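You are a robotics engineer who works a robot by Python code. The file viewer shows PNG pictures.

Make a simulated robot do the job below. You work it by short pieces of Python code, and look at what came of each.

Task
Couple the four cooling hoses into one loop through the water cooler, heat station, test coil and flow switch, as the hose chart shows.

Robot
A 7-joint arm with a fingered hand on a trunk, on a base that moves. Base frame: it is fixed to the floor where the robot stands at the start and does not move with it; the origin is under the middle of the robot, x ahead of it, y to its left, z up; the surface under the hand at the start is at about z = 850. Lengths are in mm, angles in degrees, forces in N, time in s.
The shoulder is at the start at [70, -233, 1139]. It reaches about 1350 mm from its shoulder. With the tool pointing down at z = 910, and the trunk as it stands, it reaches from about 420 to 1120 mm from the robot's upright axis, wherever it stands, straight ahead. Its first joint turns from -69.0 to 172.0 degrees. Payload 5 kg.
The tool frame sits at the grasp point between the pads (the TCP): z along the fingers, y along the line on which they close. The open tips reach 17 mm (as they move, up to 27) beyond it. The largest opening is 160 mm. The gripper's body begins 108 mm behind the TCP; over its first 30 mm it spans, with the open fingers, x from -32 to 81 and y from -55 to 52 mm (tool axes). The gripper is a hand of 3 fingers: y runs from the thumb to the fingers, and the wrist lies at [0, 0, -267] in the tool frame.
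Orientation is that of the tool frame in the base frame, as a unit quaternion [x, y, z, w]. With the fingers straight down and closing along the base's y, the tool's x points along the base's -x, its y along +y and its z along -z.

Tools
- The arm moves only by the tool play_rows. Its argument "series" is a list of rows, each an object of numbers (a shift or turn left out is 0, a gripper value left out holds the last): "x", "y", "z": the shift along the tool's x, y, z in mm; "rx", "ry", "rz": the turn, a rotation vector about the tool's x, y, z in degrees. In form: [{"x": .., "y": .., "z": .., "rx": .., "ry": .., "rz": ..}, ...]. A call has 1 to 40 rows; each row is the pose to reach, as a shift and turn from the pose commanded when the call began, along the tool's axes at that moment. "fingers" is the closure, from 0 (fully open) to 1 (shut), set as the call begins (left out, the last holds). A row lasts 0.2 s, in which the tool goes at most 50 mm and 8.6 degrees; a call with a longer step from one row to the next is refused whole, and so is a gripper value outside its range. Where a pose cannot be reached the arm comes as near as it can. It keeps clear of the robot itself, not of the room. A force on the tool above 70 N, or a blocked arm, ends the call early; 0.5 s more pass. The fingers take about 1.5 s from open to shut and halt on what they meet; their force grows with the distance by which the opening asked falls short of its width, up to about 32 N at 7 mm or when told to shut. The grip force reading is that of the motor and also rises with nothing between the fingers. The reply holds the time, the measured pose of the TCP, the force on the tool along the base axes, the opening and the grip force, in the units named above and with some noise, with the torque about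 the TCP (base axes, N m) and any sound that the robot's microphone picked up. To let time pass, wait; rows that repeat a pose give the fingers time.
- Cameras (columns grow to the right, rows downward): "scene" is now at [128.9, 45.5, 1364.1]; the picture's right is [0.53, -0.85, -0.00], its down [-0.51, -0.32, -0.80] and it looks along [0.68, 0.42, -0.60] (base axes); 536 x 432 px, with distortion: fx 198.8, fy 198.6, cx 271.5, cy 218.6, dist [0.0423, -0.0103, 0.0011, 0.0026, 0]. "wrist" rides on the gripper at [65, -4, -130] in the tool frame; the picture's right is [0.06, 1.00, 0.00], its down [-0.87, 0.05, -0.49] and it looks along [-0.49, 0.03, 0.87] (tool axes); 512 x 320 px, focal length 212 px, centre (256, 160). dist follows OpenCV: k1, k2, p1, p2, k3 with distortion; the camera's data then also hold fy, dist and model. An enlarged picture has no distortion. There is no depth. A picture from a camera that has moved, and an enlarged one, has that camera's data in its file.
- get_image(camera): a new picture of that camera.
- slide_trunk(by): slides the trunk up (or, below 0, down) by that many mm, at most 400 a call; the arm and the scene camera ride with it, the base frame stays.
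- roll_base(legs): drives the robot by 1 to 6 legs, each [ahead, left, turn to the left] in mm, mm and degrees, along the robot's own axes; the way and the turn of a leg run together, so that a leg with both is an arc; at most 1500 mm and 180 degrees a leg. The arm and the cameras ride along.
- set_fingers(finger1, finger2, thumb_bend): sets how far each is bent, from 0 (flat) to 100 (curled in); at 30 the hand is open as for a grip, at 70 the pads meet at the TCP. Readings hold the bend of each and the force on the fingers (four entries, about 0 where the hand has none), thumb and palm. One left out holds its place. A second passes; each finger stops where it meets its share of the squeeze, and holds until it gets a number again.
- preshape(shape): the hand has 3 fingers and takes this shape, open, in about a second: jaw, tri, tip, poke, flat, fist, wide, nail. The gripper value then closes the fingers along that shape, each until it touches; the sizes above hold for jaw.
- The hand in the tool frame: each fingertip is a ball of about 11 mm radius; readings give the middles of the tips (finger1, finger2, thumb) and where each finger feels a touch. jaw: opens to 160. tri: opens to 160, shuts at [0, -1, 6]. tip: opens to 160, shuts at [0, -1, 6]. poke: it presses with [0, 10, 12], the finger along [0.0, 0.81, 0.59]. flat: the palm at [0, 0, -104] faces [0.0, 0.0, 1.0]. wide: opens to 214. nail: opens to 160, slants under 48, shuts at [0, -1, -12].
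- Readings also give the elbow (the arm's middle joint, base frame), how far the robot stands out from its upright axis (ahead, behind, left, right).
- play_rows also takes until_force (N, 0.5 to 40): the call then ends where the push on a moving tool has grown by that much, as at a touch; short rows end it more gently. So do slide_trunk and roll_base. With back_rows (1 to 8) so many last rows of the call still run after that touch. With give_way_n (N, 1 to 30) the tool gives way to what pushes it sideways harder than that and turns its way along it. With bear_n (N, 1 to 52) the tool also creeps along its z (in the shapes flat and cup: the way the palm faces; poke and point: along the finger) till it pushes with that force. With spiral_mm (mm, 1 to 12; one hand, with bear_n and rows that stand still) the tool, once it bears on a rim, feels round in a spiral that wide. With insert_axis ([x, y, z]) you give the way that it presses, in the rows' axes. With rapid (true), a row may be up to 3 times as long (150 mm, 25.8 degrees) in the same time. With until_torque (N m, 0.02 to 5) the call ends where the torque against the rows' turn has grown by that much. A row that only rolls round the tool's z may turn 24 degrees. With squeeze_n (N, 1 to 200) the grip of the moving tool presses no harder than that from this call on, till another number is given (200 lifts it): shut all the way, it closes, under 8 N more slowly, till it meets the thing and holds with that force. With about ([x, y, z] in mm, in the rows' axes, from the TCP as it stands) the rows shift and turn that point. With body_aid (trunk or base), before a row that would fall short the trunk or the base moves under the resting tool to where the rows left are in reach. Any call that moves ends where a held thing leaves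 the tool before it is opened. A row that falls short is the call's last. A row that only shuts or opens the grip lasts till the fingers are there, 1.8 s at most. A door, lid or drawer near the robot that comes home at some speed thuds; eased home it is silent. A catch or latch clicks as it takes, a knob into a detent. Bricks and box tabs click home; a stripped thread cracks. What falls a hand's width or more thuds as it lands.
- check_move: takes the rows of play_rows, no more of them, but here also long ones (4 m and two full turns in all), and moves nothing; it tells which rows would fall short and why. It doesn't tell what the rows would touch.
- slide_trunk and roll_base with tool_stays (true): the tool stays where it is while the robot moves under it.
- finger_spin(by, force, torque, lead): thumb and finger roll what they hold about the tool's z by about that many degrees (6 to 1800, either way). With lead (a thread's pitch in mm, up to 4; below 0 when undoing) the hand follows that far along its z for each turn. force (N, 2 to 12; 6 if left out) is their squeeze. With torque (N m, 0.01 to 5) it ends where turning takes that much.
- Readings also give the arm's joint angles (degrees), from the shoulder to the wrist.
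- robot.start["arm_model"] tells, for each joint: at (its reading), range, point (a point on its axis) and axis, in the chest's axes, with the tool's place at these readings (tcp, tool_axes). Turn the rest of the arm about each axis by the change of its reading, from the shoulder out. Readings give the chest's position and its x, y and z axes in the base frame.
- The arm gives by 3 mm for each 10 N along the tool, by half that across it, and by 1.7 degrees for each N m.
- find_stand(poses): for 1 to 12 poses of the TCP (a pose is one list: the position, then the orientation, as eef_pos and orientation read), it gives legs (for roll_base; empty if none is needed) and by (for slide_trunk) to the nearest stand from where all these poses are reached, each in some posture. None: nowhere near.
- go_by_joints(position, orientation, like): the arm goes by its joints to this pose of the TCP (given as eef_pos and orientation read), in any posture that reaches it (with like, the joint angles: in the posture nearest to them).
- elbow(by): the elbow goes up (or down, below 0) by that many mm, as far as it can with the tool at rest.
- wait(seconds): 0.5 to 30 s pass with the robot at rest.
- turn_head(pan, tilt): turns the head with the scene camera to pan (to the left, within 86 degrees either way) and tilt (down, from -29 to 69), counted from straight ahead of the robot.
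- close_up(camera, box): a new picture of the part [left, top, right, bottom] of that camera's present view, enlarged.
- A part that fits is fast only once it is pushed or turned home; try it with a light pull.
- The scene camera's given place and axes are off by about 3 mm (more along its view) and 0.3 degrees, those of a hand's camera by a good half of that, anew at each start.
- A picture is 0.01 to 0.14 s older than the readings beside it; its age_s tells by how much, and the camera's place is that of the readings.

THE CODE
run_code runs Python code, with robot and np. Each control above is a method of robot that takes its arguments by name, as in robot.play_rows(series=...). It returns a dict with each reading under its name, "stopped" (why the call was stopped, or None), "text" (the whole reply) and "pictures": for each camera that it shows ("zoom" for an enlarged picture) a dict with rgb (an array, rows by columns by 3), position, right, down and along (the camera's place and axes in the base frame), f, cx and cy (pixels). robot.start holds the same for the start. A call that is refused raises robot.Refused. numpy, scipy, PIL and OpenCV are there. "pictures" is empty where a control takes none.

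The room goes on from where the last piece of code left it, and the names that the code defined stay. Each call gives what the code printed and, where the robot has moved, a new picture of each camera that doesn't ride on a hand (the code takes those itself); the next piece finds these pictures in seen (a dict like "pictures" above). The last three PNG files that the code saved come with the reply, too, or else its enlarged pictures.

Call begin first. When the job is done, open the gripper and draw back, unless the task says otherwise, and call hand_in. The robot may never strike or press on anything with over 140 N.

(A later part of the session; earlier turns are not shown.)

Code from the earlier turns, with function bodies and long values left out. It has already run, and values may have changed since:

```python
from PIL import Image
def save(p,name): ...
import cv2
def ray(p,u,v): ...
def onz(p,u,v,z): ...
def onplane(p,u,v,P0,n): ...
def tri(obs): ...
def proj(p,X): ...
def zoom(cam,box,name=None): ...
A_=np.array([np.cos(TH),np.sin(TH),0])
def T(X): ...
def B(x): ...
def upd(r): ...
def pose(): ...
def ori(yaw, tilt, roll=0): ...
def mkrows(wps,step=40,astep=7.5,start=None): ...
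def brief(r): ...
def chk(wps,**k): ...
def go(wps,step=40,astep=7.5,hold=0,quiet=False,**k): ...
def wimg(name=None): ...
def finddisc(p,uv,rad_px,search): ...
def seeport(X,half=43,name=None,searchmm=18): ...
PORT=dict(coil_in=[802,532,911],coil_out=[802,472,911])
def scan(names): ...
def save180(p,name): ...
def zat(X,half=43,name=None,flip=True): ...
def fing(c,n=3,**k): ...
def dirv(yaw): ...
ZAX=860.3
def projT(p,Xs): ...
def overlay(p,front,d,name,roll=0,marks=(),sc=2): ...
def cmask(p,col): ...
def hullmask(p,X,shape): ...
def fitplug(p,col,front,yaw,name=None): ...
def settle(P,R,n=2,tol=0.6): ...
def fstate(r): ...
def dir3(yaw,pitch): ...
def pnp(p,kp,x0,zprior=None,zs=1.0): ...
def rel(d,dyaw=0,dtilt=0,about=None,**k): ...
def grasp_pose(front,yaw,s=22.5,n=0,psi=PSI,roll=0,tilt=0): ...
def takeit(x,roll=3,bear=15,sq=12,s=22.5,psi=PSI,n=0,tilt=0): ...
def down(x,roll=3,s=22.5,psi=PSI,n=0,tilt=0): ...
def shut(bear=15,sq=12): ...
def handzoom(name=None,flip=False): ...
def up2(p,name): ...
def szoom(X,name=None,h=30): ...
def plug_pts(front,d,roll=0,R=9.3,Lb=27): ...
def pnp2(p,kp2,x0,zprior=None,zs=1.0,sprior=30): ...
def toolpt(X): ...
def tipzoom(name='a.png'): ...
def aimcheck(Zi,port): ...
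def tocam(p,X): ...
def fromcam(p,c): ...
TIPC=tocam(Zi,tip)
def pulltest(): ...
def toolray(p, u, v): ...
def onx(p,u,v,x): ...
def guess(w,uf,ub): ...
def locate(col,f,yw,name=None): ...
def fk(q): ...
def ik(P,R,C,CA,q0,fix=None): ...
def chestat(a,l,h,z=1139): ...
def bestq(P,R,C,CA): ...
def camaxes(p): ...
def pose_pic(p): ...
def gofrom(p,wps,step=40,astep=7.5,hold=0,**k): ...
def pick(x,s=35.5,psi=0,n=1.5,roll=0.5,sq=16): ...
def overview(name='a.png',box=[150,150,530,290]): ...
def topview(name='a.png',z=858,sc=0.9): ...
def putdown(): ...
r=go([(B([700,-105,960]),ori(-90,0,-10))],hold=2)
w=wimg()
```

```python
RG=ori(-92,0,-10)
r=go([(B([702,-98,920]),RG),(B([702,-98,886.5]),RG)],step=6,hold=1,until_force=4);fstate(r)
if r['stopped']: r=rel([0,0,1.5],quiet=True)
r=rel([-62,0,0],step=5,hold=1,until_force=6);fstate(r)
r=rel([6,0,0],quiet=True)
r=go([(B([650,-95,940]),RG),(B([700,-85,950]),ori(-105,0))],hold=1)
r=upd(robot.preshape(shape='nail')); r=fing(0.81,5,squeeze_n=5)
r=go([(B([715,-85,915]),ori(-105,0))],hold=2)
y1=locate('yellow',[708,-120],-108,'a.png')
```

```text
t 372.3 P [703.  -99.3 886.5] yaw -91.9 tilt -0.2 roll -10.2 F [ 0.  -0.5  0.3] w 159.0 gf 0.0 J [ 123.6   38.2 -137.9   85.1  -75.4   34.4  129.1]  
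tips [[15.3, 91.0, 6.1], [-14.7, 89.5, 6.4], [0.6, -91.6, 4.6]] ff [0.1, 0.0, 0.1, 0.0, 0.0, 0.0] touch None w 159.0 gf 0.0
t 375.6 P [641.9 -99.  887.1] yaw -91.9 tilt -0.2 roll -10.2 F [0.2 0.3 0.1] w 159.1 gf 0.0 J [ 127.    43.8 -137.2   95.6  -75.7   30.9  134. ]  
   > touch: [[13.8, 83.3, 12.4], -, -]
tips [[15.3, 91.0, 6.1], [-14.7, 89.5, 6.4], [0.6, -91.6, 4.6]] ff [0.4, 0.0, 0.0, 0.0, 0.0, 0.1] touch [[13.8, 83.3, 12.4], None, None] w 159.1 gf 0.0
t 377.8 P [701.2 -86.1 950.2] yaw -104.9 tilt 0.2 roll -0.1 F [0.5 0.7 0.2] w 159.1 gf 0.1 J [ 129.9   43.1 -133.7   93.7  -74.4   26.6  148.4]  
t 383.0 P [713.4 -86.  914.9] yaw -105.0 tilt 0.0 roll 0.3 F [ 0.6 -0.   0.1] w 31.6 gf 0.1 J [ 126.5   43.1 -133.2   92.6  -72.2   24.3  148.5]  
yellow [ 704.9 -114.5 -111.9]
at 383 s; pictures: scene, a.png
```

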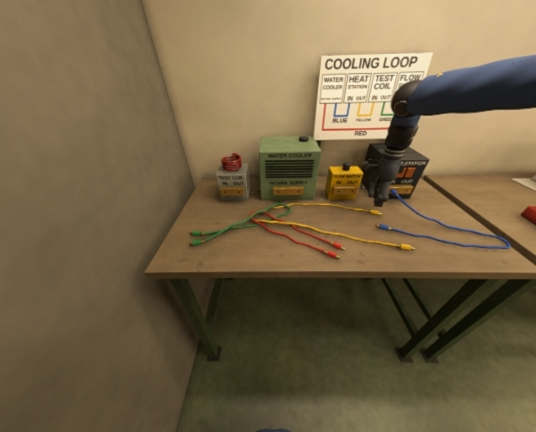

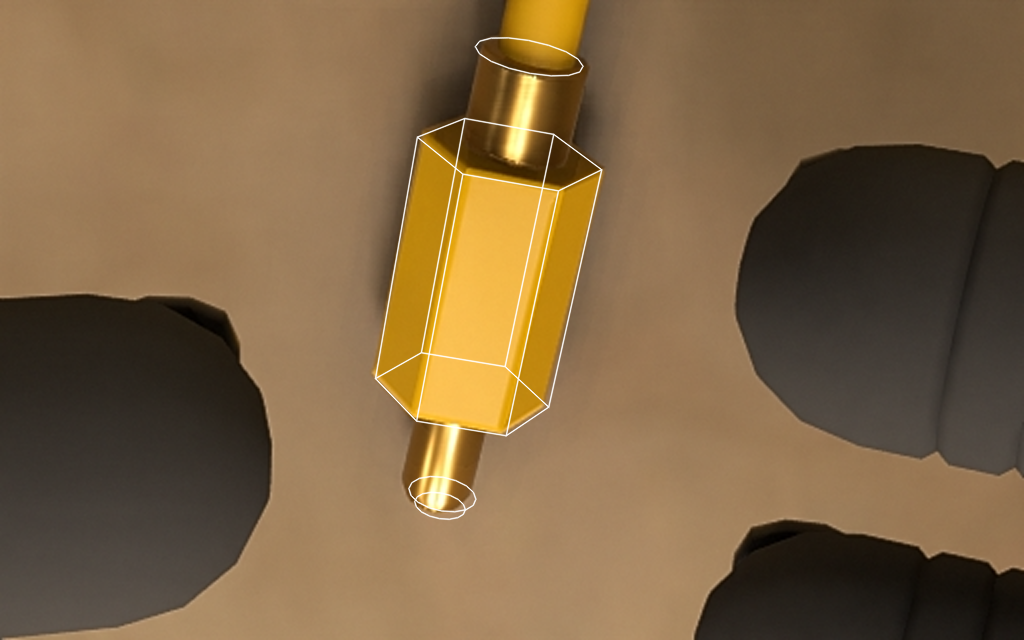

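```python
r=pick([y1[0],y1[1],-112.5],s=36.0,sq=14)
wp=[(B([700,-60,1000]),ori(-95,0)),(B([660,100,1180]),ori(-60,0)),(B([640,350,1250]),ori(0,0))]
c=chk(wp)
```

```text
t 386.1 P [718.8 -78.4 855.2] yaw -112.5 tilt -0.2 roll 0.2 F [0.2 0.6 0.1] w 31.6 gf 0.0 J [ 120.3   43.8 -130.1   92.3  -70.9   20.2  156.7]  
t 388.6 P [720.6 -78.3 847.6] yaw -112.5 tilt -0.2 roll 0.2 F [-1.  -0.8  4.7] w 29.7 gf 0.0 J [ 119.7   43.9 -129.9   92.2  -70.6   19.7  156.7]  
   > touch: [[12.3, 18.7, -1.0], [-17.3, 18.3, -0.7], [-0.1, -27.0, -1.1]]
tips [[15.2, 24.7, -12.4], [-15.3, 25.3, -12.0], [0.3, -27.1, -12.9]] ff [1.2, 1.5, 0.0, 0.0, 2.9, 0.0] touch [[12.3, 18.7, -1.0], [-17.3, 18.3, -0.7], [-0.1, -27.0, -1.1]] w 29.7 gf 0.0
tips [[14.9, 7.0, -11.9], [-15.5, 15.7, -11.7], [-0.1, -18.6, -14.4]] ff [2.7, 3.8, 0.0, 0.0, 5.6, 0.0] touch [[15.3, 7.0, -1.6], [-15.2, 9.7, -5.9], [0.2, -12.4, -7.2]] w 6.6 gf 5.1
t 393.2 P [719.6 -79.5 857.3] yaw -112.5 tilt -0.2 roll 0.2 F [-0.3 -0.6 -0.6] w 5.1 gf 5.3 J [ 120.2   44.  -129.5   92.1  -71.4   20.1  156.4]  
   > touch: [-, [-15.6, 5.6, -8.5], [-1.1, -9.4, -10.9]]
tips [[15.1, 6.7, -10.9], [-14.7, 13.6, -12.5], [0.1, -19.3, -12.8]] ff [0.0, 1.8, 0.0, 0.0, 3.8, 0.0] touch [None, [-15.6, 5.6, -8.5], [-1.1, -9.4, -10.9]] w 5.1 gf 5.3
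tips [[15.1, 6.7, -10.9], [-15.2, 11.7, -12.1], [-0.7, -17.1, -12.2]] ff [0.0, 5.3, 0.1, 0.0, 9.7, 0.1] touch [None, [-14.0, 5.0, -8.5], [0.0, -7.7, -10.5]] w 1.8 gf 14.1
20 every row is in reach
fingertips at the last pose, as now bent (base frame): [[455.0, 559.0, 1259.0], [481.0, 575.0, 1260.0], [477.0, 542.0, 1261.0]]
at 396 s; pictures: scene, a.png
```

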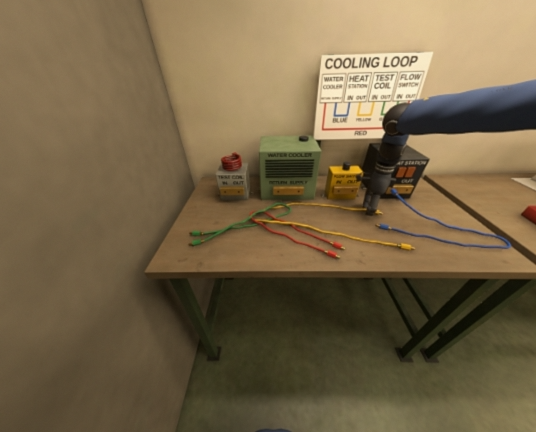

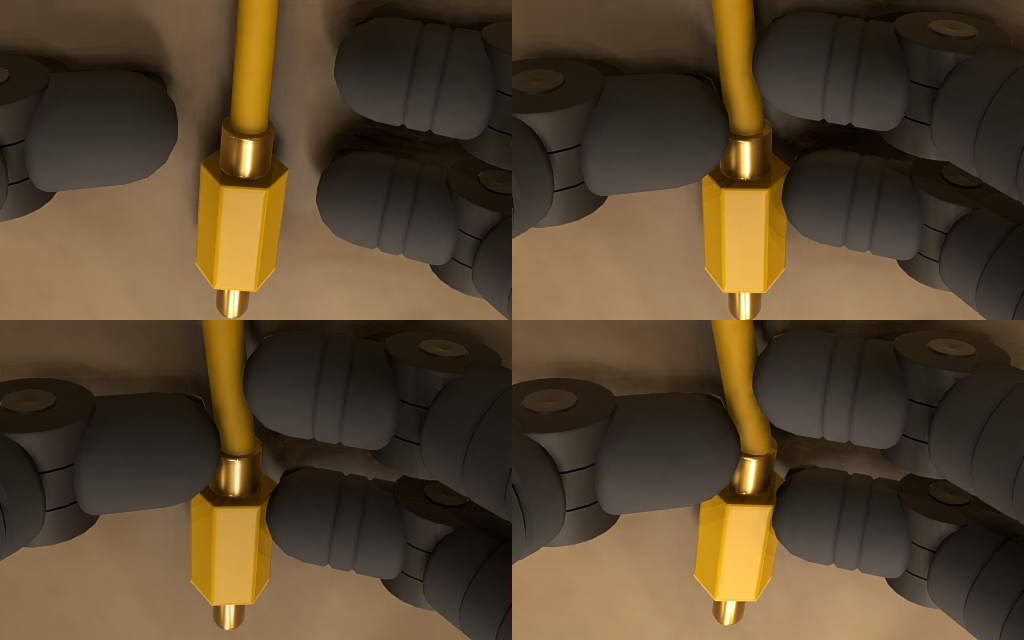

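```python
def fit_in_hand(col,s0=35.5):
    # plug lying on the table, nails touching: fit in the tool's frame
    z=dict(handzoom());P,R=pose_pic(z)
    zt=T(P)[2]+10.8
    z['position']=z['position']+np.array([0,0,ZAX-zt])
    P,R=pose_pic(z);xt=-T(R[:,0]);yw=np.degrees(np.arctan2(xt[1],xt[0]))
    f=T(P)+dirv(yw)*s0
    x=fitplug(z,col,f,yw)
    d=np.array([x[0],x[1],0])-T(P)*[1,1,0]
    s=d@dirv(x[2]);n=-d@dirv(x[2]+90)
    print('in hand: s %.1f n %.1f psi %.1f'%(s,n,(yw-x[2]+180)%360-180))
    return s,n,(yw-x[2]+180)%360-180,x[2]
def touchdown():
    r=upd(robot.play_rows(series=[dict(z=0)]*10,bear_n=5)); brief(r)
    if r['eef_pos'][2]>851.5: raise RuntimeError('too high')
def closeup_lift(sq=14):
    ims=[handzoom()['rgb']]
    r=upd(robot.play_rows(series=[dict(z=0)]*8,fingers=1.0,squeeze_n=5,bear_n=6)); fstate(r)
    ims.append(handzoom()['rgb'])
    r=rel([0,0,12],step=1.2,hold=2);fstate(r);ims.append(handzoom()['rgb'])
    for q in [10,sq]:
        r=upd(robot.play_rows(series=[dict(z=0)]*7,fingers=1.0,squeeze_n=q))
    fstate(r);ims.append(handzoom()['rgb'])
    Image.fromarray(np.vstack([np.hstack(ims[i:i+2]) for i in (0,2)])).save('a.png')
    return r
r=rel([0,0,-14],step=1.5,until_force=2.5)
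r=fing(0.81,5,squeeze_n=5)
touchdown()
print(fit_in_hand('yellow'));handzoom('a.png');
```

```text
t 398.1 P [721.  -78.2 851.1] yaw -112.5 tilt -0.1 roll 0.2 F [ 0.1 -1.2  0.1] w 2.0 gf 14.6 J [ 119.6   44.  -129.4   92.1  -71.2   19.7  156.5] STOP stopped in row 7: the force on the tool changed by as much as was asked; the commanded pose now lies on the row's line, as far along as the tool got
   > touch: [-, [-14.3, 5.5, -9.3], [-1.8, -8.1, -10.3]]
t 402.3 P [720.2 -79.4 849.1] yaw -112.5 tilt -0.2 roll 0.2 F [-0.6 -1.5  4.5] w 30.0 gf 0.2 J [ 119.3   44.1 -129.3   91.9  -71.1   19.6  156.4]  
   > touch: [[13.2, 19.0, -0.8], [-16.7, 19.1, -1.4], [-0.1, -27.5, -0.7]]
in hand: s 39.5 n 3.3 psi -0.9
(np.float64(39.52361673094766), np.float64(3.3284689078258913), np.float64(-0.8932764590988427), np.float64(-111.37009524772256))
at 402 s; pictures: scene, a.png
```

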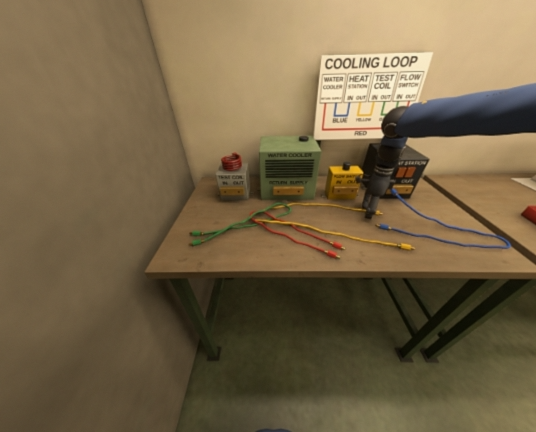

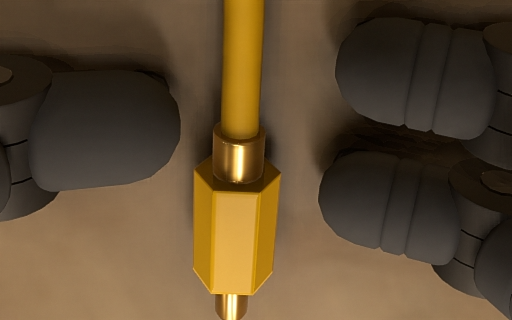

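```python
def adjust(col,st=None,nt=1.5,pt=-1.5):
    st=st or (35.3 if col=='yellow' else 34.8)
    for i in range(3):
        s,n,psi,yw=fit_in_hand(col)
        if abs(s-st)<0.8 and abs(n-nt)<1.5 and abs(psi-pt)<4: return
        if abs(s-st)>9 or abs(n-nt)>8: raise RuntimeError('fit off')
        rel([0,0,3.5],step=2,quiet=True)
        rel(dirv(yw)*(s-st)+dirv(yw+90)*(nt-n),dyaw=(pt-psi) if abs(psi-pt)>2 else 0,step=2,hold=1,quiet=True)
        touchdown()
adjust('yellow')
r=closeup_lift()
```

```text
in hand: s 39.4 n 3.6 psi -1.4
t 406.3 P [716.2 -82.6 848.8] yaw -112.5 tilt -0.2 roll 0.1 F [-0.9 -0.3  6.3] w 30.8 gf 0.1 J [ 119.3   44.6 -129.1   92.2  -71.4   19.4  156.1]  
   > touch: [[12.0, 18.7, -1.7], -, [0.6, -27.2, -1.2]]
in hand: s 34.9 n 2.1 psi -1.8
tips [[15.2, 6.6, -11.4], [-14.9, 16.2, -12.0], [0.1, -18.5, -14.7]] ff [2.1, 3.0, 0.0, 0.0, 4.0, 0.1] touch [[15.0, 7.5, -1.7], [-15.5, 11.8, -5.5], [0.0, -13.6, -9.4]] w 8.1 gf 4.7
t 411.0 P [717.2 -82.6 857.7] yaw -112.5 tilt -0.2 roll 0.2 F [ 0.2 -0.9  0. ] w 6.5 gf 5.5 J [ 119.8   44.7 -128.6   92.3  -72.2   19.6  156.1]  
   > touch: [-, [-16.3, 6.2, -9.1], [0.2, -9.1, -9.4]]
tips [[14.4, 7.8, -10.8], [-14.9, 16.2, -12.0], [0.1, -18.5, -13.3]] ff [0.1, 1.2, 0.1, 0.0, 3.0, 0.0] touch [None, [-16.3, 6.2, -9.1], [0.2, -9.1, -9.4]] w 6.5 gf 5.5
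tips [[14.5, 6.5, -10.7], [-15.2, 13.3, -12.1], [-0.7, -17.0, -13.3]] ff [0.0, 5.2, 0.1, 0.0, 9.6, 0.0] touch [None, [-15.1, 5.9, -8.9], [-0.4, -8.6, -10.2]] w 3.6 gf 13.7
at 414 s; pictures: scene, a.png
```

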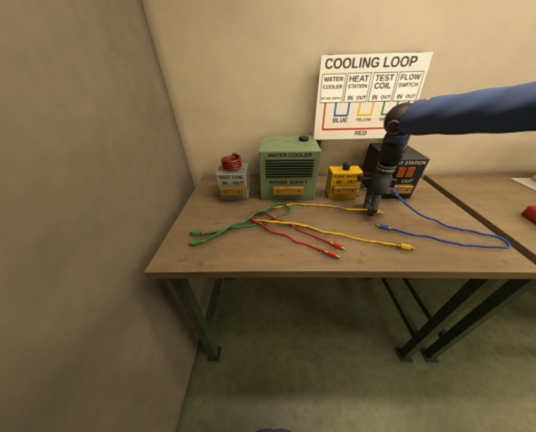

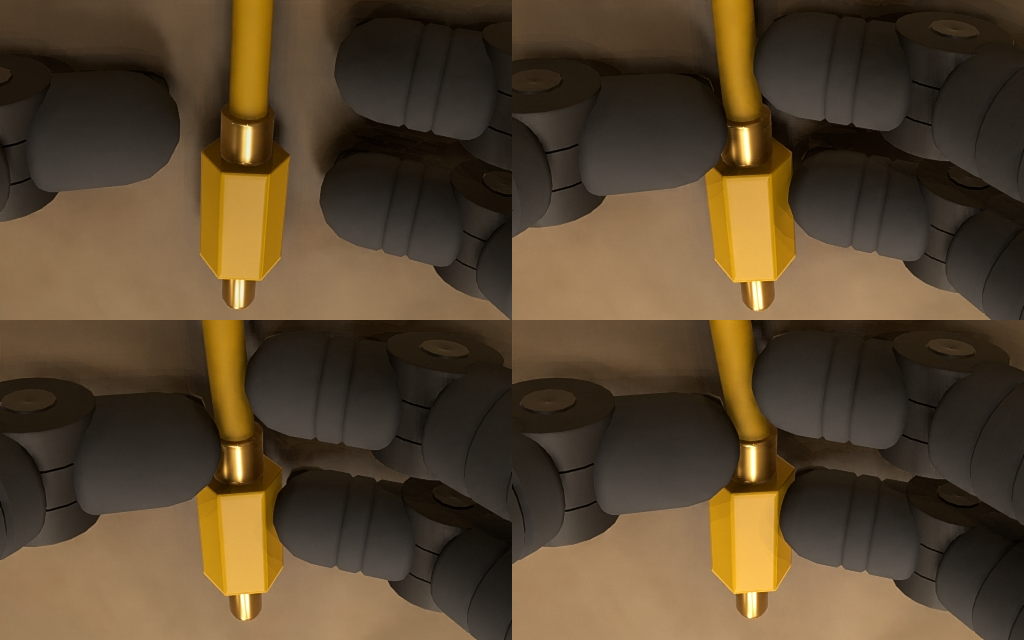

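```python
r=go([(B([705,-60,940]),ori(-108,5)),(B([690,-20,1020]),ori(-98,15)),(B([665,90,1170]),ori(-80,30))],step=12,astep=3,hold=1);fstate(r)
a=handzoom()
r=go([(B([650,260,1260]),ori(-45,40))],step=12,astep=3,hold=1);fstate(r)
b=handzoom()
Image.fromarray(np.hstack([a['rgb'],b['rgb']])).save('b.png')
zoom('scene',[150,60,450,290],'a.png');
```

```text
t 420.9 P [ 664.6   90.2 1168.6] yaw -80.4 tilt 30.3 roll -0.2 F [ 1.  -0.6 -0.1] w 2.2 gf 6.0 J [ 149.6    7.7 -144.6   96.9  -79.1   37.8  136.1]  
   > touch: [-, [-15.3, 5.9, -7.4], [-2.3, -8.8, -8.7]]
tips [[14.5, 8.4, -8.9], [-15.2, 13.3, -12.1], [0.2, -16.8, -11.7]] ff [0.0, 3.0, 0.0, 0.0, 6.4, 0.0] touch [None, [-15.3, 5.9, -7.4], [-2.3, -8.8, -8.7]] w 2.2 gf 6.0
t 425.3 P [ 648.5  260.8 1259.4] yaw -44.8 tilt 40.2 roll 0.4 F [ 0.4  0.3 -0.7] w 2.1 gf 6.2 J [ 159.6    0.3 -134.3  102.3  -71.3   30.2  121.4]  
   > touch: [-, [-15.7, 5.6, -9.3], [-2.3, -9.5, -9.4]]
tips [[14.5, 8.4, -8.9], [-15.2, 13.3, -12.1], [0.2, -16.8, -11.7]] ff [0.0, 3.2, 0.1, 0.1, 6.7, 0.1] touch [None, [-15.7, 5.6, -9.3], [-2.3, -9.5, -9.4]] w 2.1 gf 6.2
at 425 s; pictures: scene, b.png, a.png
```

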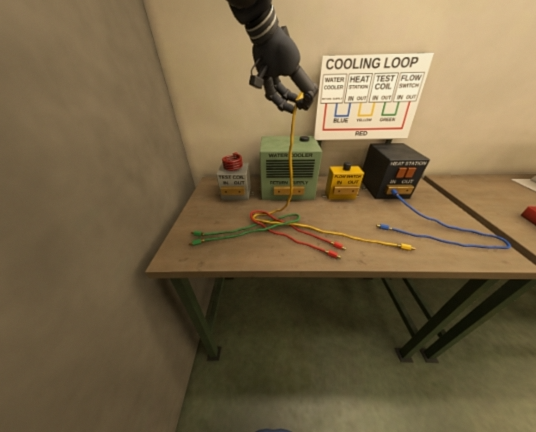

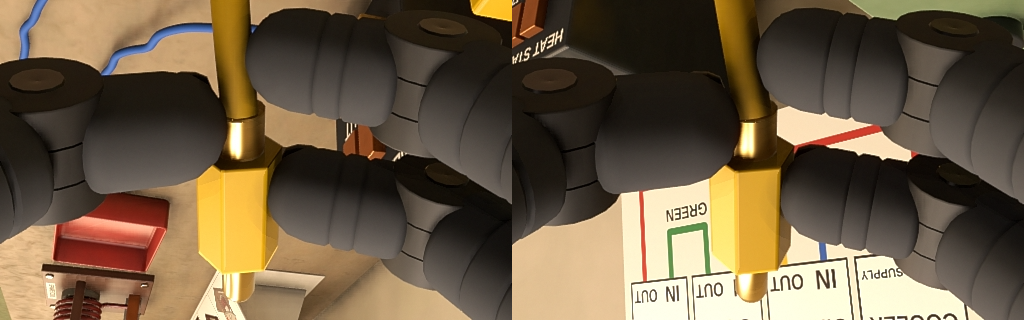

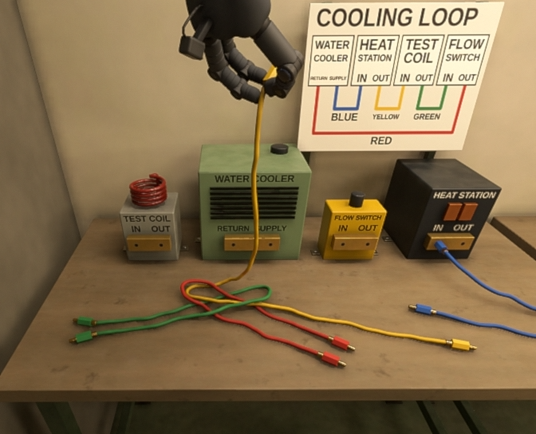

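```python
Zw=zoom('scene',[235,195,315,245]);up2(Zw,'a.png');topview('b.png')
```

```text
at 425 s; pictures: a.png, b.png
```

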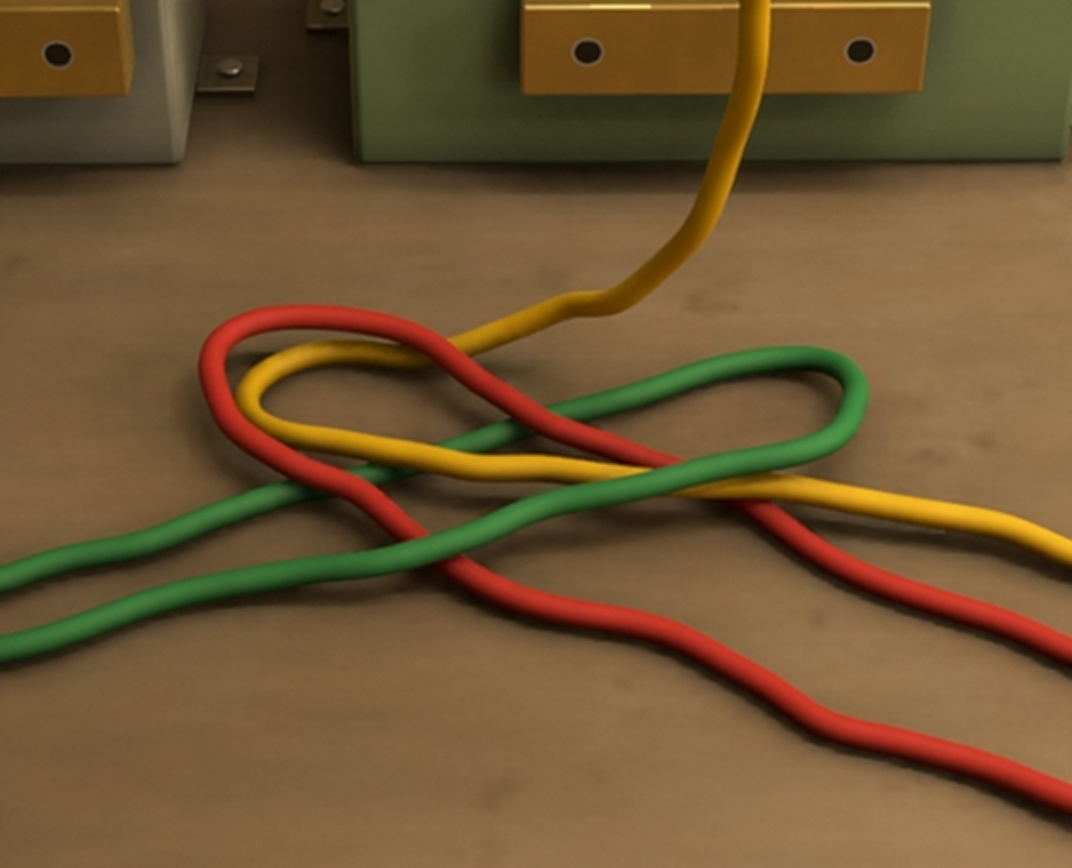

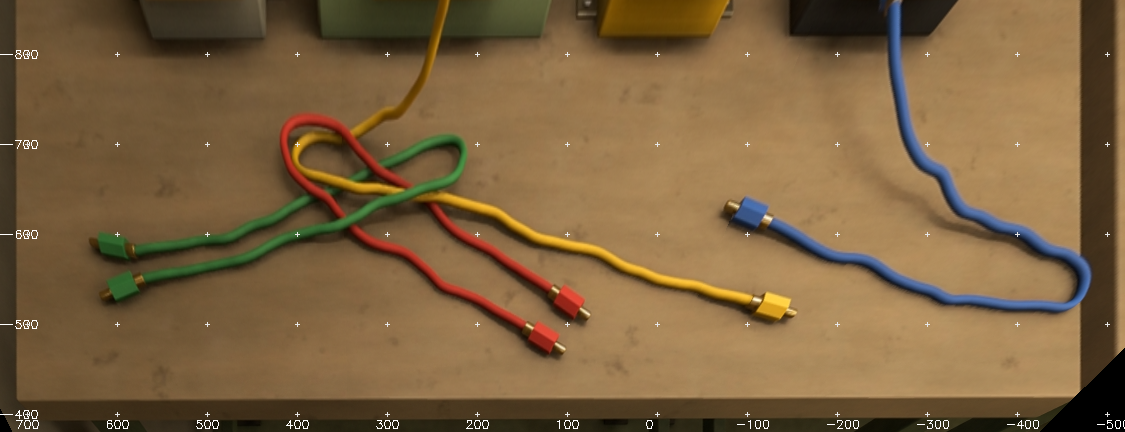

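```python
r=go([(B([650,430,1270]),ori(-15,40)),(B([660,570,1200]),ori(5,35))],step=12,astep=3,hold=1);fstate(r)
zoom('scene',[150,60,450,290],'a.png');
r=go([(B([680,570,1060]),ori(5,22))],step=12,astep=3,hold=1);fstate(r)
zoom('scene',[150,110,390,290],'b.png');
```

```text
t 432.1 P [ 658.9  570.9 1201.9] yaw 5.1 tilt 35.0 roll 0.0 F [-0.3  0.3 -0.5] w 1.3 gf 6.5 J [ 147.6   -3.9 -116.6   94.9  -57.2   19.6   95.6]  
   > touch: [-, [-15.5, 5.8, -8.6], [-1.7, -9.4, -8.7]]
tips [[15.0, 6.2, -10.2], [-15.5, 15.6, -10.7], [-0.2, -16.1, -13.5]] ff [0.0, 4.1, 0.1, 0.0, 8.5, 0.0] touch [None, [-15.5, 5.8, -8.6], [-1.7, -9.4, -8.7]] w 1.3 gf 6.5
t 435.2 P [ 680.4  570.1 1059.4] yaw 5.2 tilt 22.0 roll -0.4 F [-0.5 -0.1 -0.1] w 1.3 gf 10.0 J [ 137.1   -6.  -120.7   91.4  -54.3   23.8   93.7]  
   > touch: [-, [-16.1, 7.2, -9.7], [-1.1, -8.9, -9.6]]
tips [[14.9, 6.1, -9.7], [-15.5, 15.6, -10.7], [-0.2, -16.1, -13.5]] ff [0.0, 4.5, 0.0, 0.0, 9.3, 0.0] touch [None, [-16.1, 7.2, -9.7], [-1.1, -8.9, -9.6]] w 1.3 gf 10.0
at 435 s; pictures: scene, a.png, b.png
```

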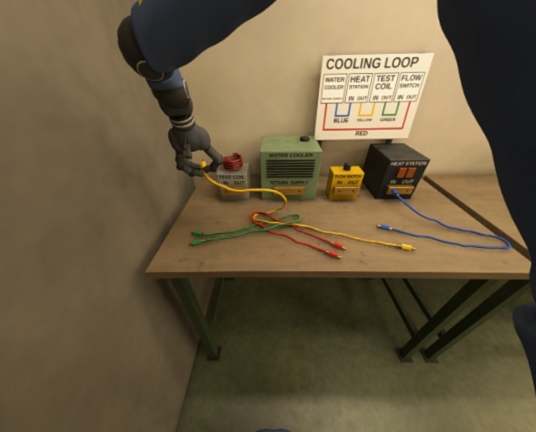

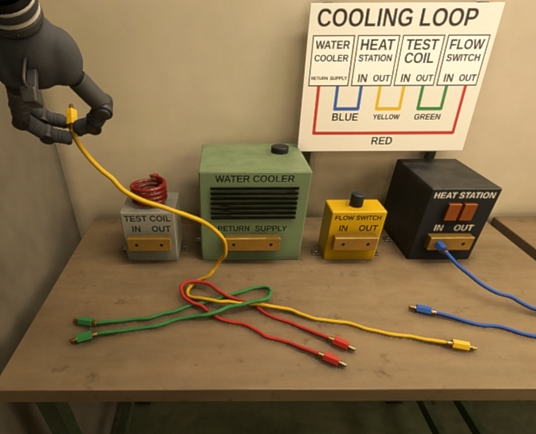

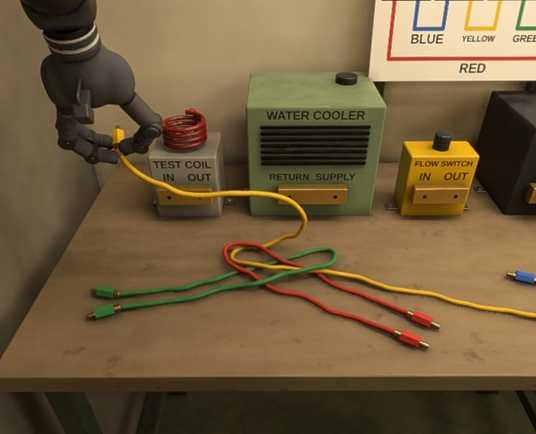

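```python
r=go([(B([695,555,970]),ori(3,10)),(B([715,533,903]),ori(0,0))],step=8,astep=2,hold=2);fstate(r)
topview('b.png')
Zi=tipzoom('a.png')
```

```text
t 440.5 P [712.6 533.1 902.2] yaw -0.2 tilt -0.2 roll 0.3 F [0.5 0.5 0.4] w 1.0 gf 13.8 J [ 122.1   -7.5 -127.8   77.8  -54.1   39.4   87.5]  
   > touch: [-, [-15.9, 6.9, -9.5], [0.2, -8.6, -10.0]]
tips [[14.9, 6.1, -9.7], [-15.2, 15.0, -9.0], [-0.2, -14.9, -14.7]] ff [0.1, 6.8, 0.1, 0.1, 13.3, 0.0] touch [None, [-15.9, 6.9, -9.5], [0.2, -8.6, -10.0]] w 1.0 gf 13.8
at 441 s; pictures: scene, b.png, a.png
```

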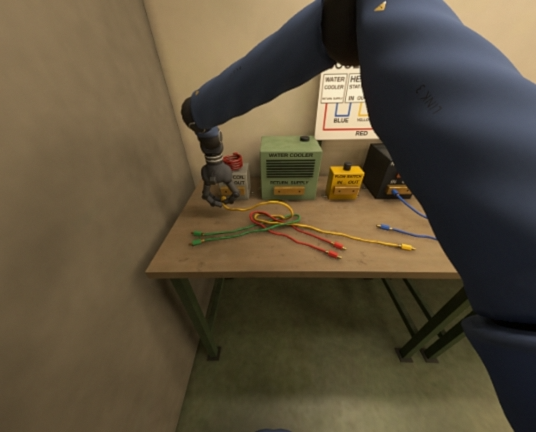

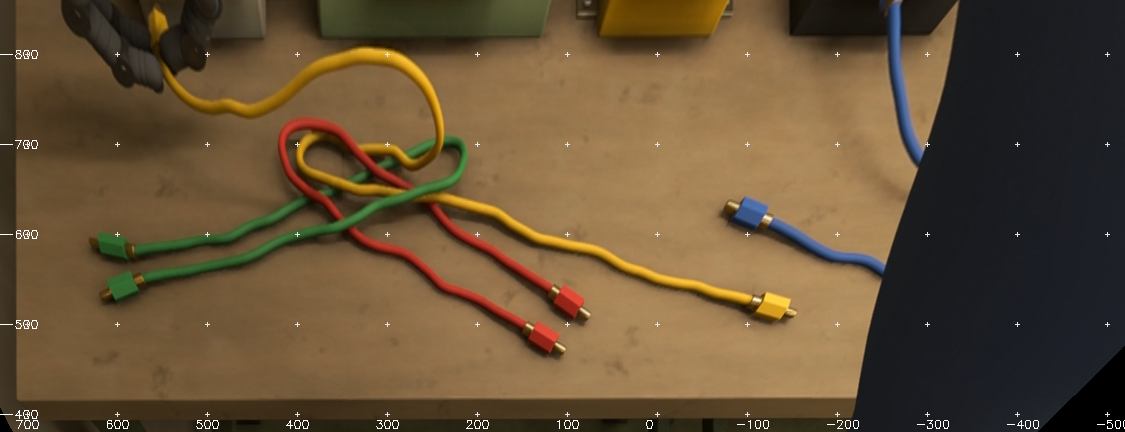

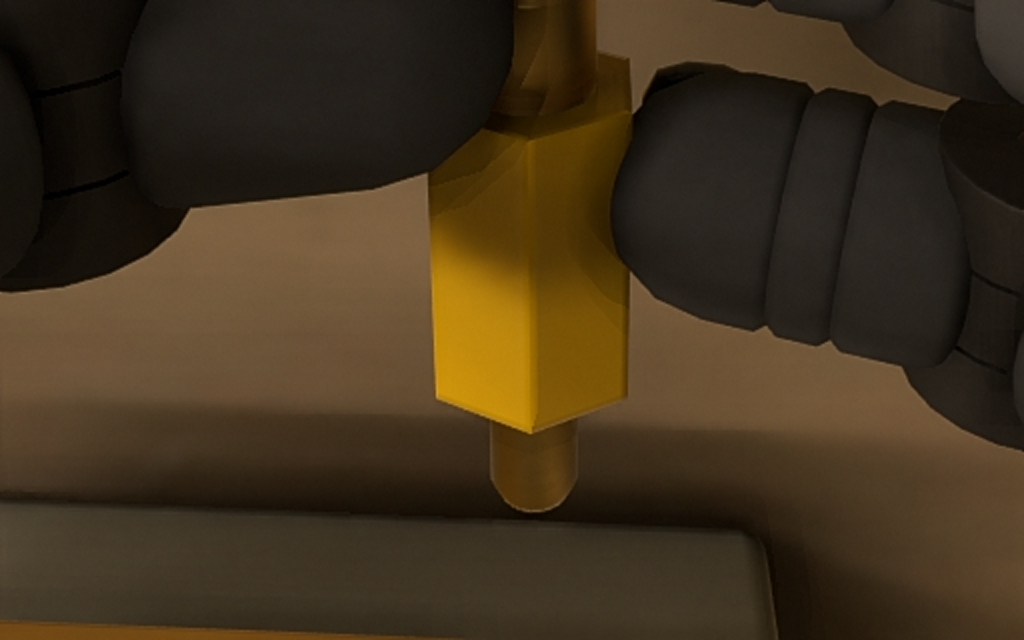

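```python
kp={('f',2):(533,433),('f',3):(437,398),('f',1):(628,396),('b',2):(530,139),('b',1):(633,112),('b',0):(630,58),('t',4):(535,513)}
def inhand(Zi,kp,roll0=0):
    global TIPC,DC
    P=T(pose_pic(Zi)[0])
    for zp in [None,P[2]+9.5]:
        xi,e=pnp2(Zi,kp,[P[0]+36,P[1],P[2]+9,0,0,roll0],zp,0.7)
        tip=xi[:3]+14*dir3(xi[3],xi[4]);print(xi,round(e,2),'tip',tip,'grip dz %.1f'%(xi[2]-30*np.sin(np.radians(xi[4]))-P[2]))
    TIPC=tocam(Zi,tip);DC=tocam(Zi,tip+dir3(xi[3],xi[4]))-TIPC
    overlay(Zi,xi[:3],dir3(xi[3],xi[4]),'a.png',xi[5])
    return xi,tip
xi,tip=inhand(Zi,kp,-30)
o=seeport(PORT['coil_in']); print(T(onplane(*o[:3],B([801.5,0,0]),A_)),PORT['coil_in'])
```

```text
[747.1 531.7 910.8   3.5   3.6 -30.2] 0.43 tip [761.1 532.6 911.7] grip dz 6.0
[745.8 531.6 912.4   3.6   2.5 -30.2] 0.9 tip [759.7 532.5 913. ] grip dz 8.2
[801.5 532.1 907.6] [802.1 531.5 910.1]
at 441 s; pictures: a.png
```

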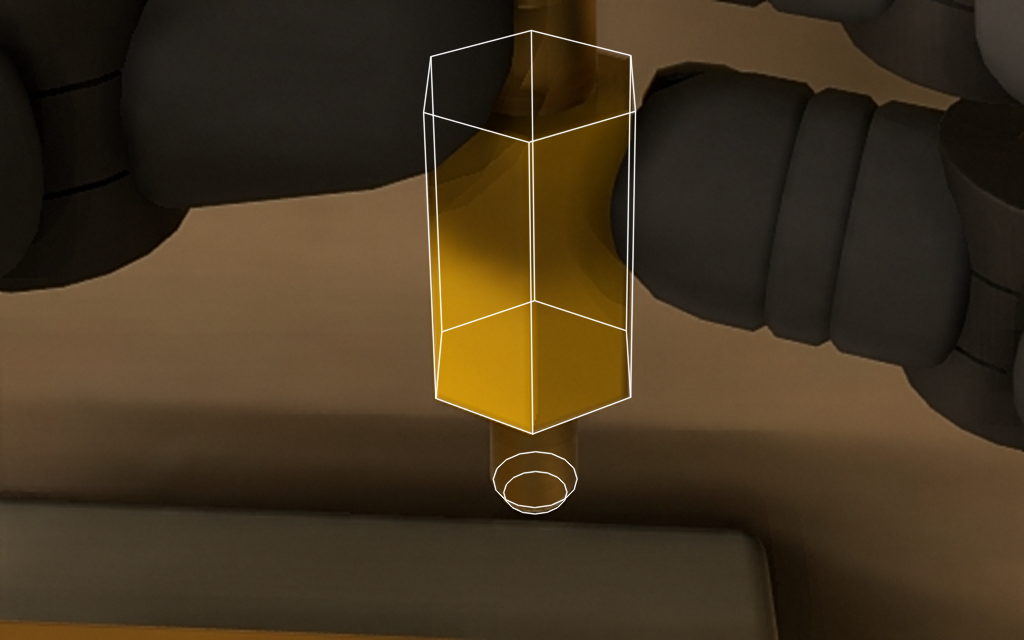

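```python
xa,e=pnp2(Zi,kp,xi);xi=(2*xa+xi)/3;tip=xi[:3]+14*dir3(xi[3],xi[4]);TIPC=tocam(Zi,tip);DC=tocam(Zi,tip+dir3(xi[3],xi[4]))-TIPC
def inhand(Zi,kp,roll0=0):
    global TIPC,DC
    P=T(pose_pic(Zi)[0]);xs=[]
    for zp in [None,P[2]+9.5]:
        xi,e=pnp2(Zi,kp,[P[0]+36,P[1],P[2]+9,0,0,roll0],zp,0.7);xs.append(xi)
        tip=xi[:3]+14*dir3(xi[3],xi[4]);print(xi,round(e,2),'tip',tip,'grip dz %.1f'%(xi[2]-30*np.sin(np.radians(xi[4]))-P[2]))
    xi=(2*xs[0]+xs[1])/3;tip=xi[:3]+14*dir3(xi[3],xi[4])
    TIPC=tocam(Zi,tip);DC=tocam(Zi,tip+dir3(xi[3],xi[4]))-TIPC
    overlay(Zi,xi[:3],dir3(xi[3],xi[4]),'a.png',xi[5])
    return xi,tip
AF=800.2
def aim(port,gap,turn=True,maxtilt=99):
    X=np.array([AF,PORT[port][1],909.0])
    o=seeport(X,searchmm=12)
    if o is None: raise RuntimeError('hole not seen')
    z=o[0];H=T(onplane(z,o[1]+.5,o[2]+.5,B(X),A_))
    tip=fromcam(z,TIPC);d=fromcam(z,TIPC+DC)-tip
    yaw=np.degrees(np.arctan2(d[1],d[0]));pit=np.degrees(np.arcsin(d[2]/np.linalg.norm(d)))
    tgt=np.array([AF-gap,H[1],0.5*H[2]+0.5*909.3])
    print('hole',H,'tip',tip,'yaw %.1f pitch %.1f'%(yaw,pit),'move',tgt-tip)
    P,R=pose_pic(z)
    return rel(tgt-tip,dyaw=-yaw if turn else 0,dtilt=-np.clip(pit,-maxtilt,maxtilt) if turn else 0,about=R.T@(B(tip)-P),step=5,astep=1.5,hold=3)
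r=aim('coil_in',9)
r=aim('coil_in',5,turn=False)
Zi=tipzoom('a.png')
```

```text
hole [800.2 532.1 908.7] tip [760.6 532.6 912.1] yaw 3.6 pitch 3.3 move [30.6 -0.4 -3.1]
t 442.6 P [743.4 535.6 902.4] yaw -3.6 tilt -3.6 roll 0.2 F [-0.2 -0.   0.5] w 1.0 gf 14.1 J [ 118.6   -9.4 -127.7   68.1  -59.9   44.7   82.8]  
   > touch: [-, [-16.0, 7.1, -10.4], [-1.0, -7.2, -9.8]]
hole [800.2 530.8 912.3] tip [793.1 531.6 911.1] yaw -0.0 pitch -0.0 move [ 2.1 -0.8 -0.3]
t 443.9 P [743.7 534.9 899.7] yaw -3.6 tilt -3.6 roll 0.2 F [ 0.7 -0.3 -0.5] w 1.0 gf 13.6 J [ 118.5   -9.4 -127.8   68.   -59.9   44.7   82.6]  
   > touch: [-, [-16.0, 6.7, -10.8], [-0.9, -7.7, -9.8]]
at 444 s; pictures: scene, a.png
```

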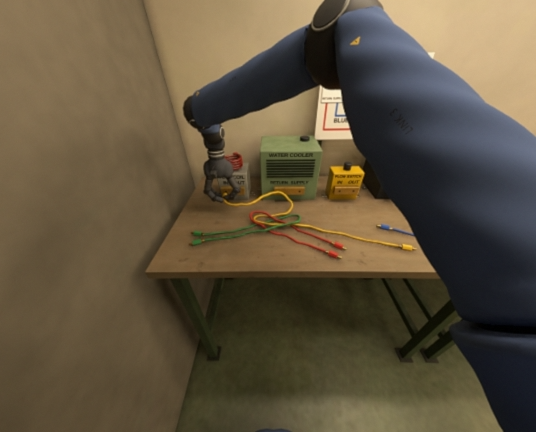

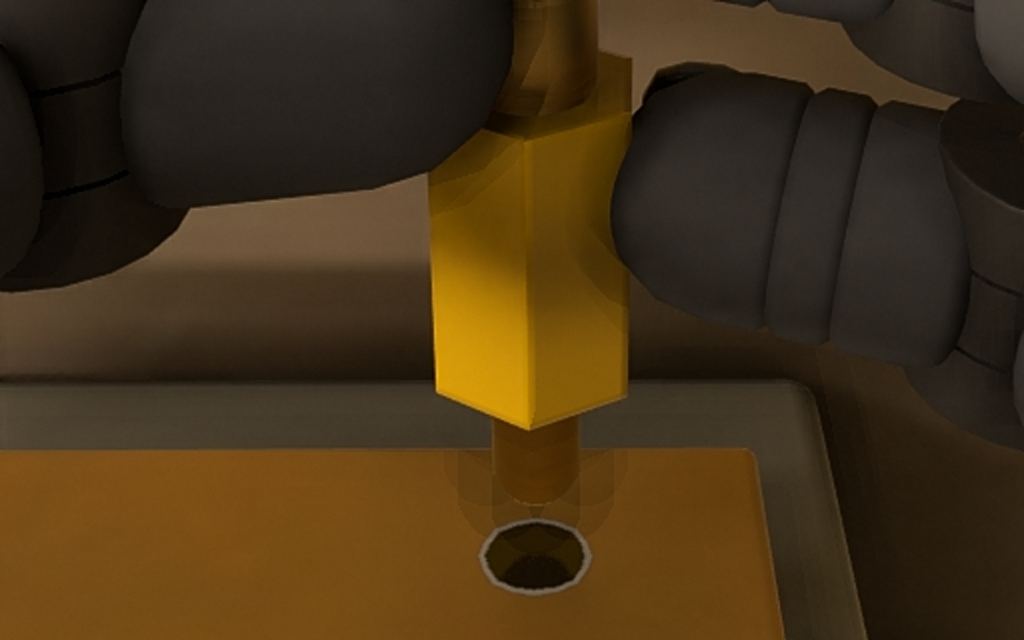

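```python
kp={('f',2):(529,430),('f',3):(437,391),('f',1):(628,395),('b',2):(526,138),('b',1):(631,112),('b',0):(631,58),('t',4):(537,504)}
xi,tip=inhand(Zi,kp,-32)
def avgaim(port,gap,n=4):
    D=[];Ht=[];off=np.zeros(3)
    steps=[[-3,0,0],[0,0,3],[3,0,0],[0,0,-3]]*2
    for i in range(n):
        rel(steps[i],hold=3,quiet=True);off=off+steps[i]
        X=np.array([AF,PORT[port][1],909.0]);o=seeport(X,searchmm=12)
        tip=fromcam(o[0] if o else wimg(),TIPC)-off
        if o is None: continue
        H=T(onplane(o[0],o[1]+.5,o[2]+.5,B(X),A_));D.append(H-tip);Ht.append(H);print(H,tip)
    D=np.mean(D,0);H=np.mean(Ht,0);mv=D-[gap,0,0]+[0,0,0.5*(909.3-H[2])]-off
    print('mean hole',H,'move',mv)
    return rel(mv,step=3,hold=3)
r=avgaim('coil_in',3)
Zi=tipzoom('b.png')
r=rel([12,0,0],step=0.8,until_force=3);fstate(r)
Zi=tipzoom('c.png');print(fromcam(Zi,TIPC))
```

```text
[779.4 531.9 907.8   0.3  -0.6 -27.7] 0.69 tip [793.4 531.9 907.6] grip dz 5.4
[777.9 531.9 909.7   0.4  -1.9 -27.7] 1.13 tip [791.9 531.9 909.3] grip dz 8.0
[800.2 532.1 910. ] [794.7 532.3 907.4]
[800.2 531.3 910.9] [794.7 531.7 908. ]
[800.2 531.7 909.2] [794.3 532.2 907.3]
[800.2 531.8 908.7] [795.3 531.8 906.2]
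mean hole [800.2 531.8 909.7] move [ 2.4 -0.2  2.3]
t 448.9 P [747.6 534.9 902.7] yaw -3.6 tilt -3.6 roll 0.2 F [-0.4 -0.   0.5] w 1.0 gf 14.5 J [ 118.5   -9.6 -127.9   67.3  -60.2   45.1   82. ]  
   > touch: [-, [-16.4, 7.4, -10.3], [-0.9, -7.3, -10.4]]
t 451.6 P [754.1 534.6 903.8] yaw -3.6 tilt -3.6 roll 0.2 F [-1.7  0.3  0.7] w 1.4 gf 14.0 J [ 117.1   -9.6 -126.4   65.3  -63.1   44.1   79.4] STOP stopped in row 11: the force on the tool changed by as much as was asked; the commanded pose now lies on the row's line, as far along as the tool got
   > touch: [-, [-16.3, 7.0, -10.5], [-1.1, -7.4, -10.4]]
tips [[14.9, 6.1, -9.7], [-14.4, 15.3, -10.5], [-0.2, -14.9, -14.7]] ff [0.0, 7.9, 0.0, 0.0, 13.9, 0.0] touch [None, [-16.3, 7.0, -10.5], [-1.1, -7.4, -10.4]] w 1.4 gf 14.0
[804.3 532.2 909.3]
at 452 s; pictures: scene, a.png, b.png, c.png
```

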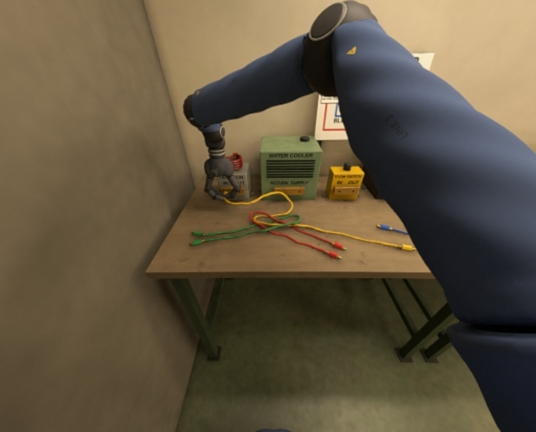

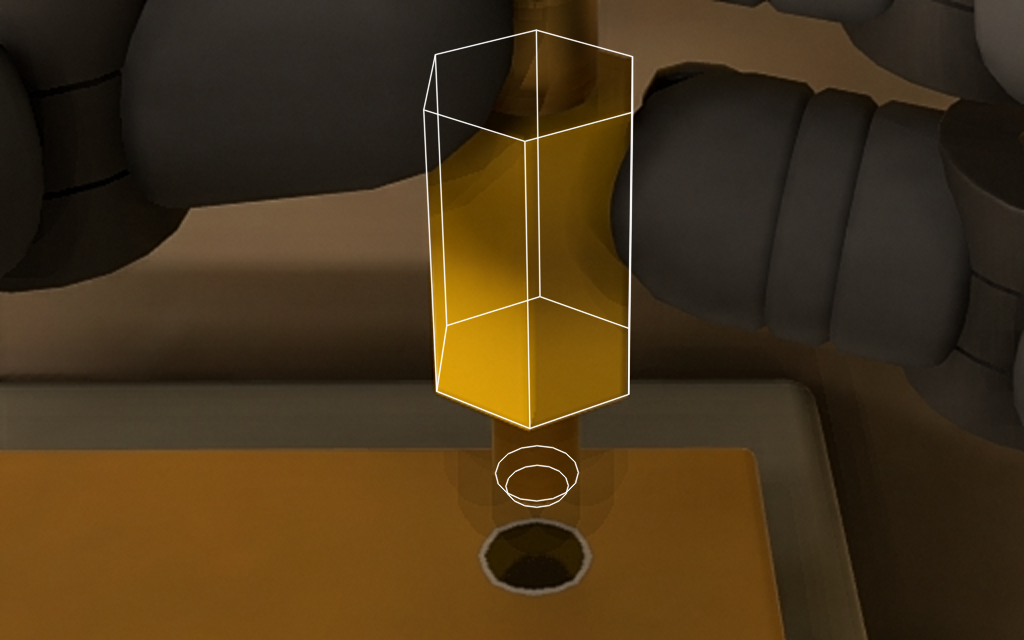

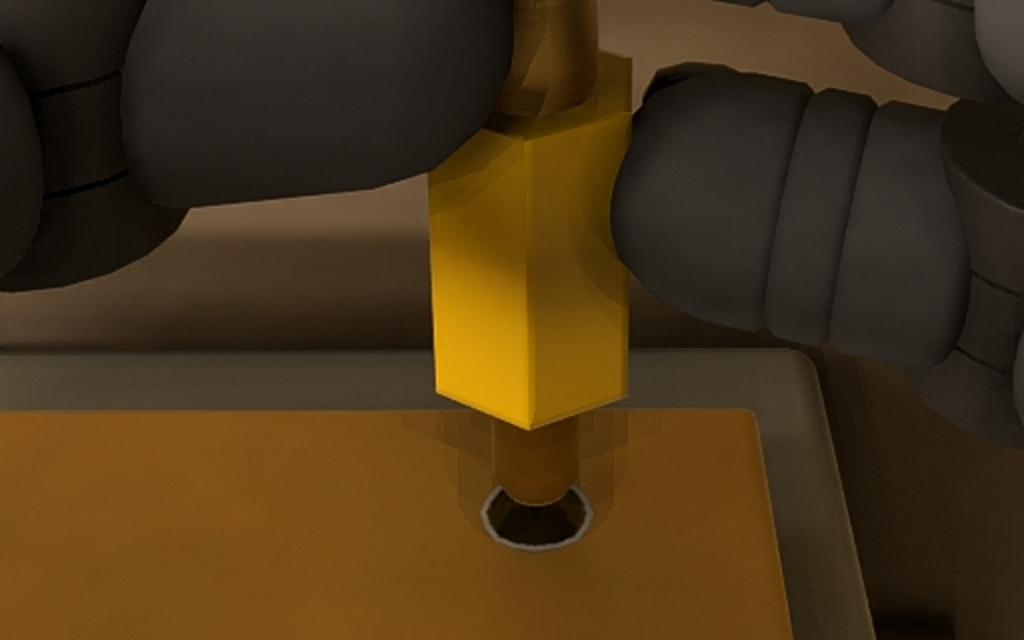

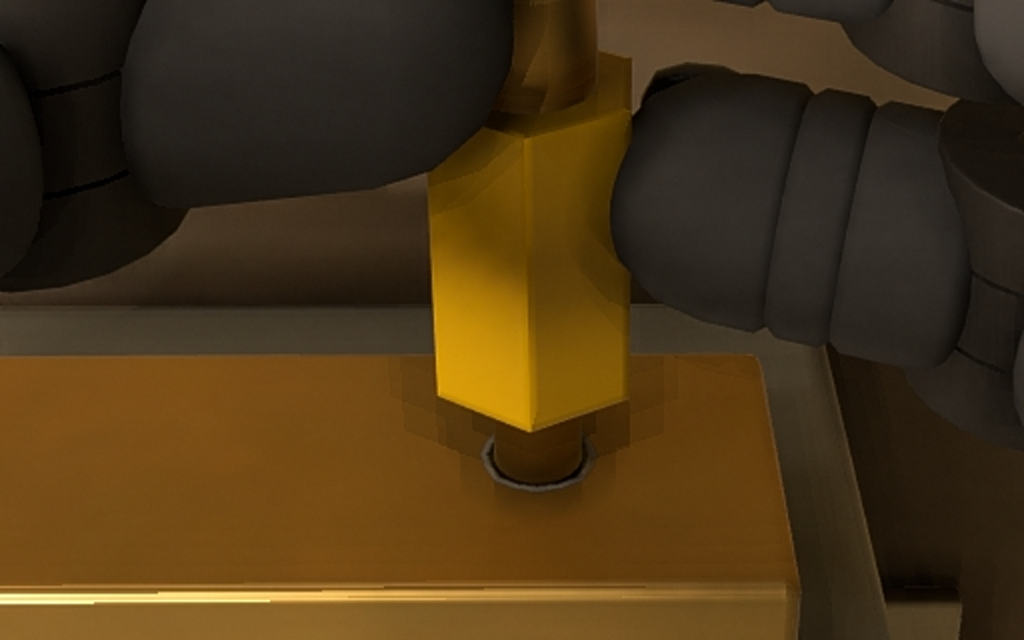

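```python
def home(F=20,d=17):
    r=rel([d,0,0],step=0.8,until_force=F,hold=2);fstate(r)
    Zi=tipzoom('a.png');print(fromcam(Zi,TIPC));return r
r=home()
```

```text
t 456.8 P [764.9 534.8 903.4] yaw -3.7 tilt -3.3 roll 0.3 F [-5.7 -1.5  2. ] w 1.7 gf 13.5 J [ 116.5  -10.5 -127.4   62.8  -63.5   45.1   78. ] STOP stopped in row 24: the force on the tool changed by as much as was asked; the commanded pose now lies on the row's line, as far along as the tool got
   > touch: [-, [-15.7, 6.9, -10.5], [-2.1, -7.9, -9.7]]
   > heard: snap
tips [[14.9, 6.1, -9.7], [-14.4, 15.3, -10.5], [-0.2, -14.9, -14.7]] ff [0.1, 8.0, 0.0, 0.0, 17.2, 0.1] touch [None, [-15.7, 6.9, -10.5], [-2.1, -7.9, -9.7]] w 1.7 gf 13.5
[814.2 532.  909.1]
at 457 s; pictures: scene, a.png
```

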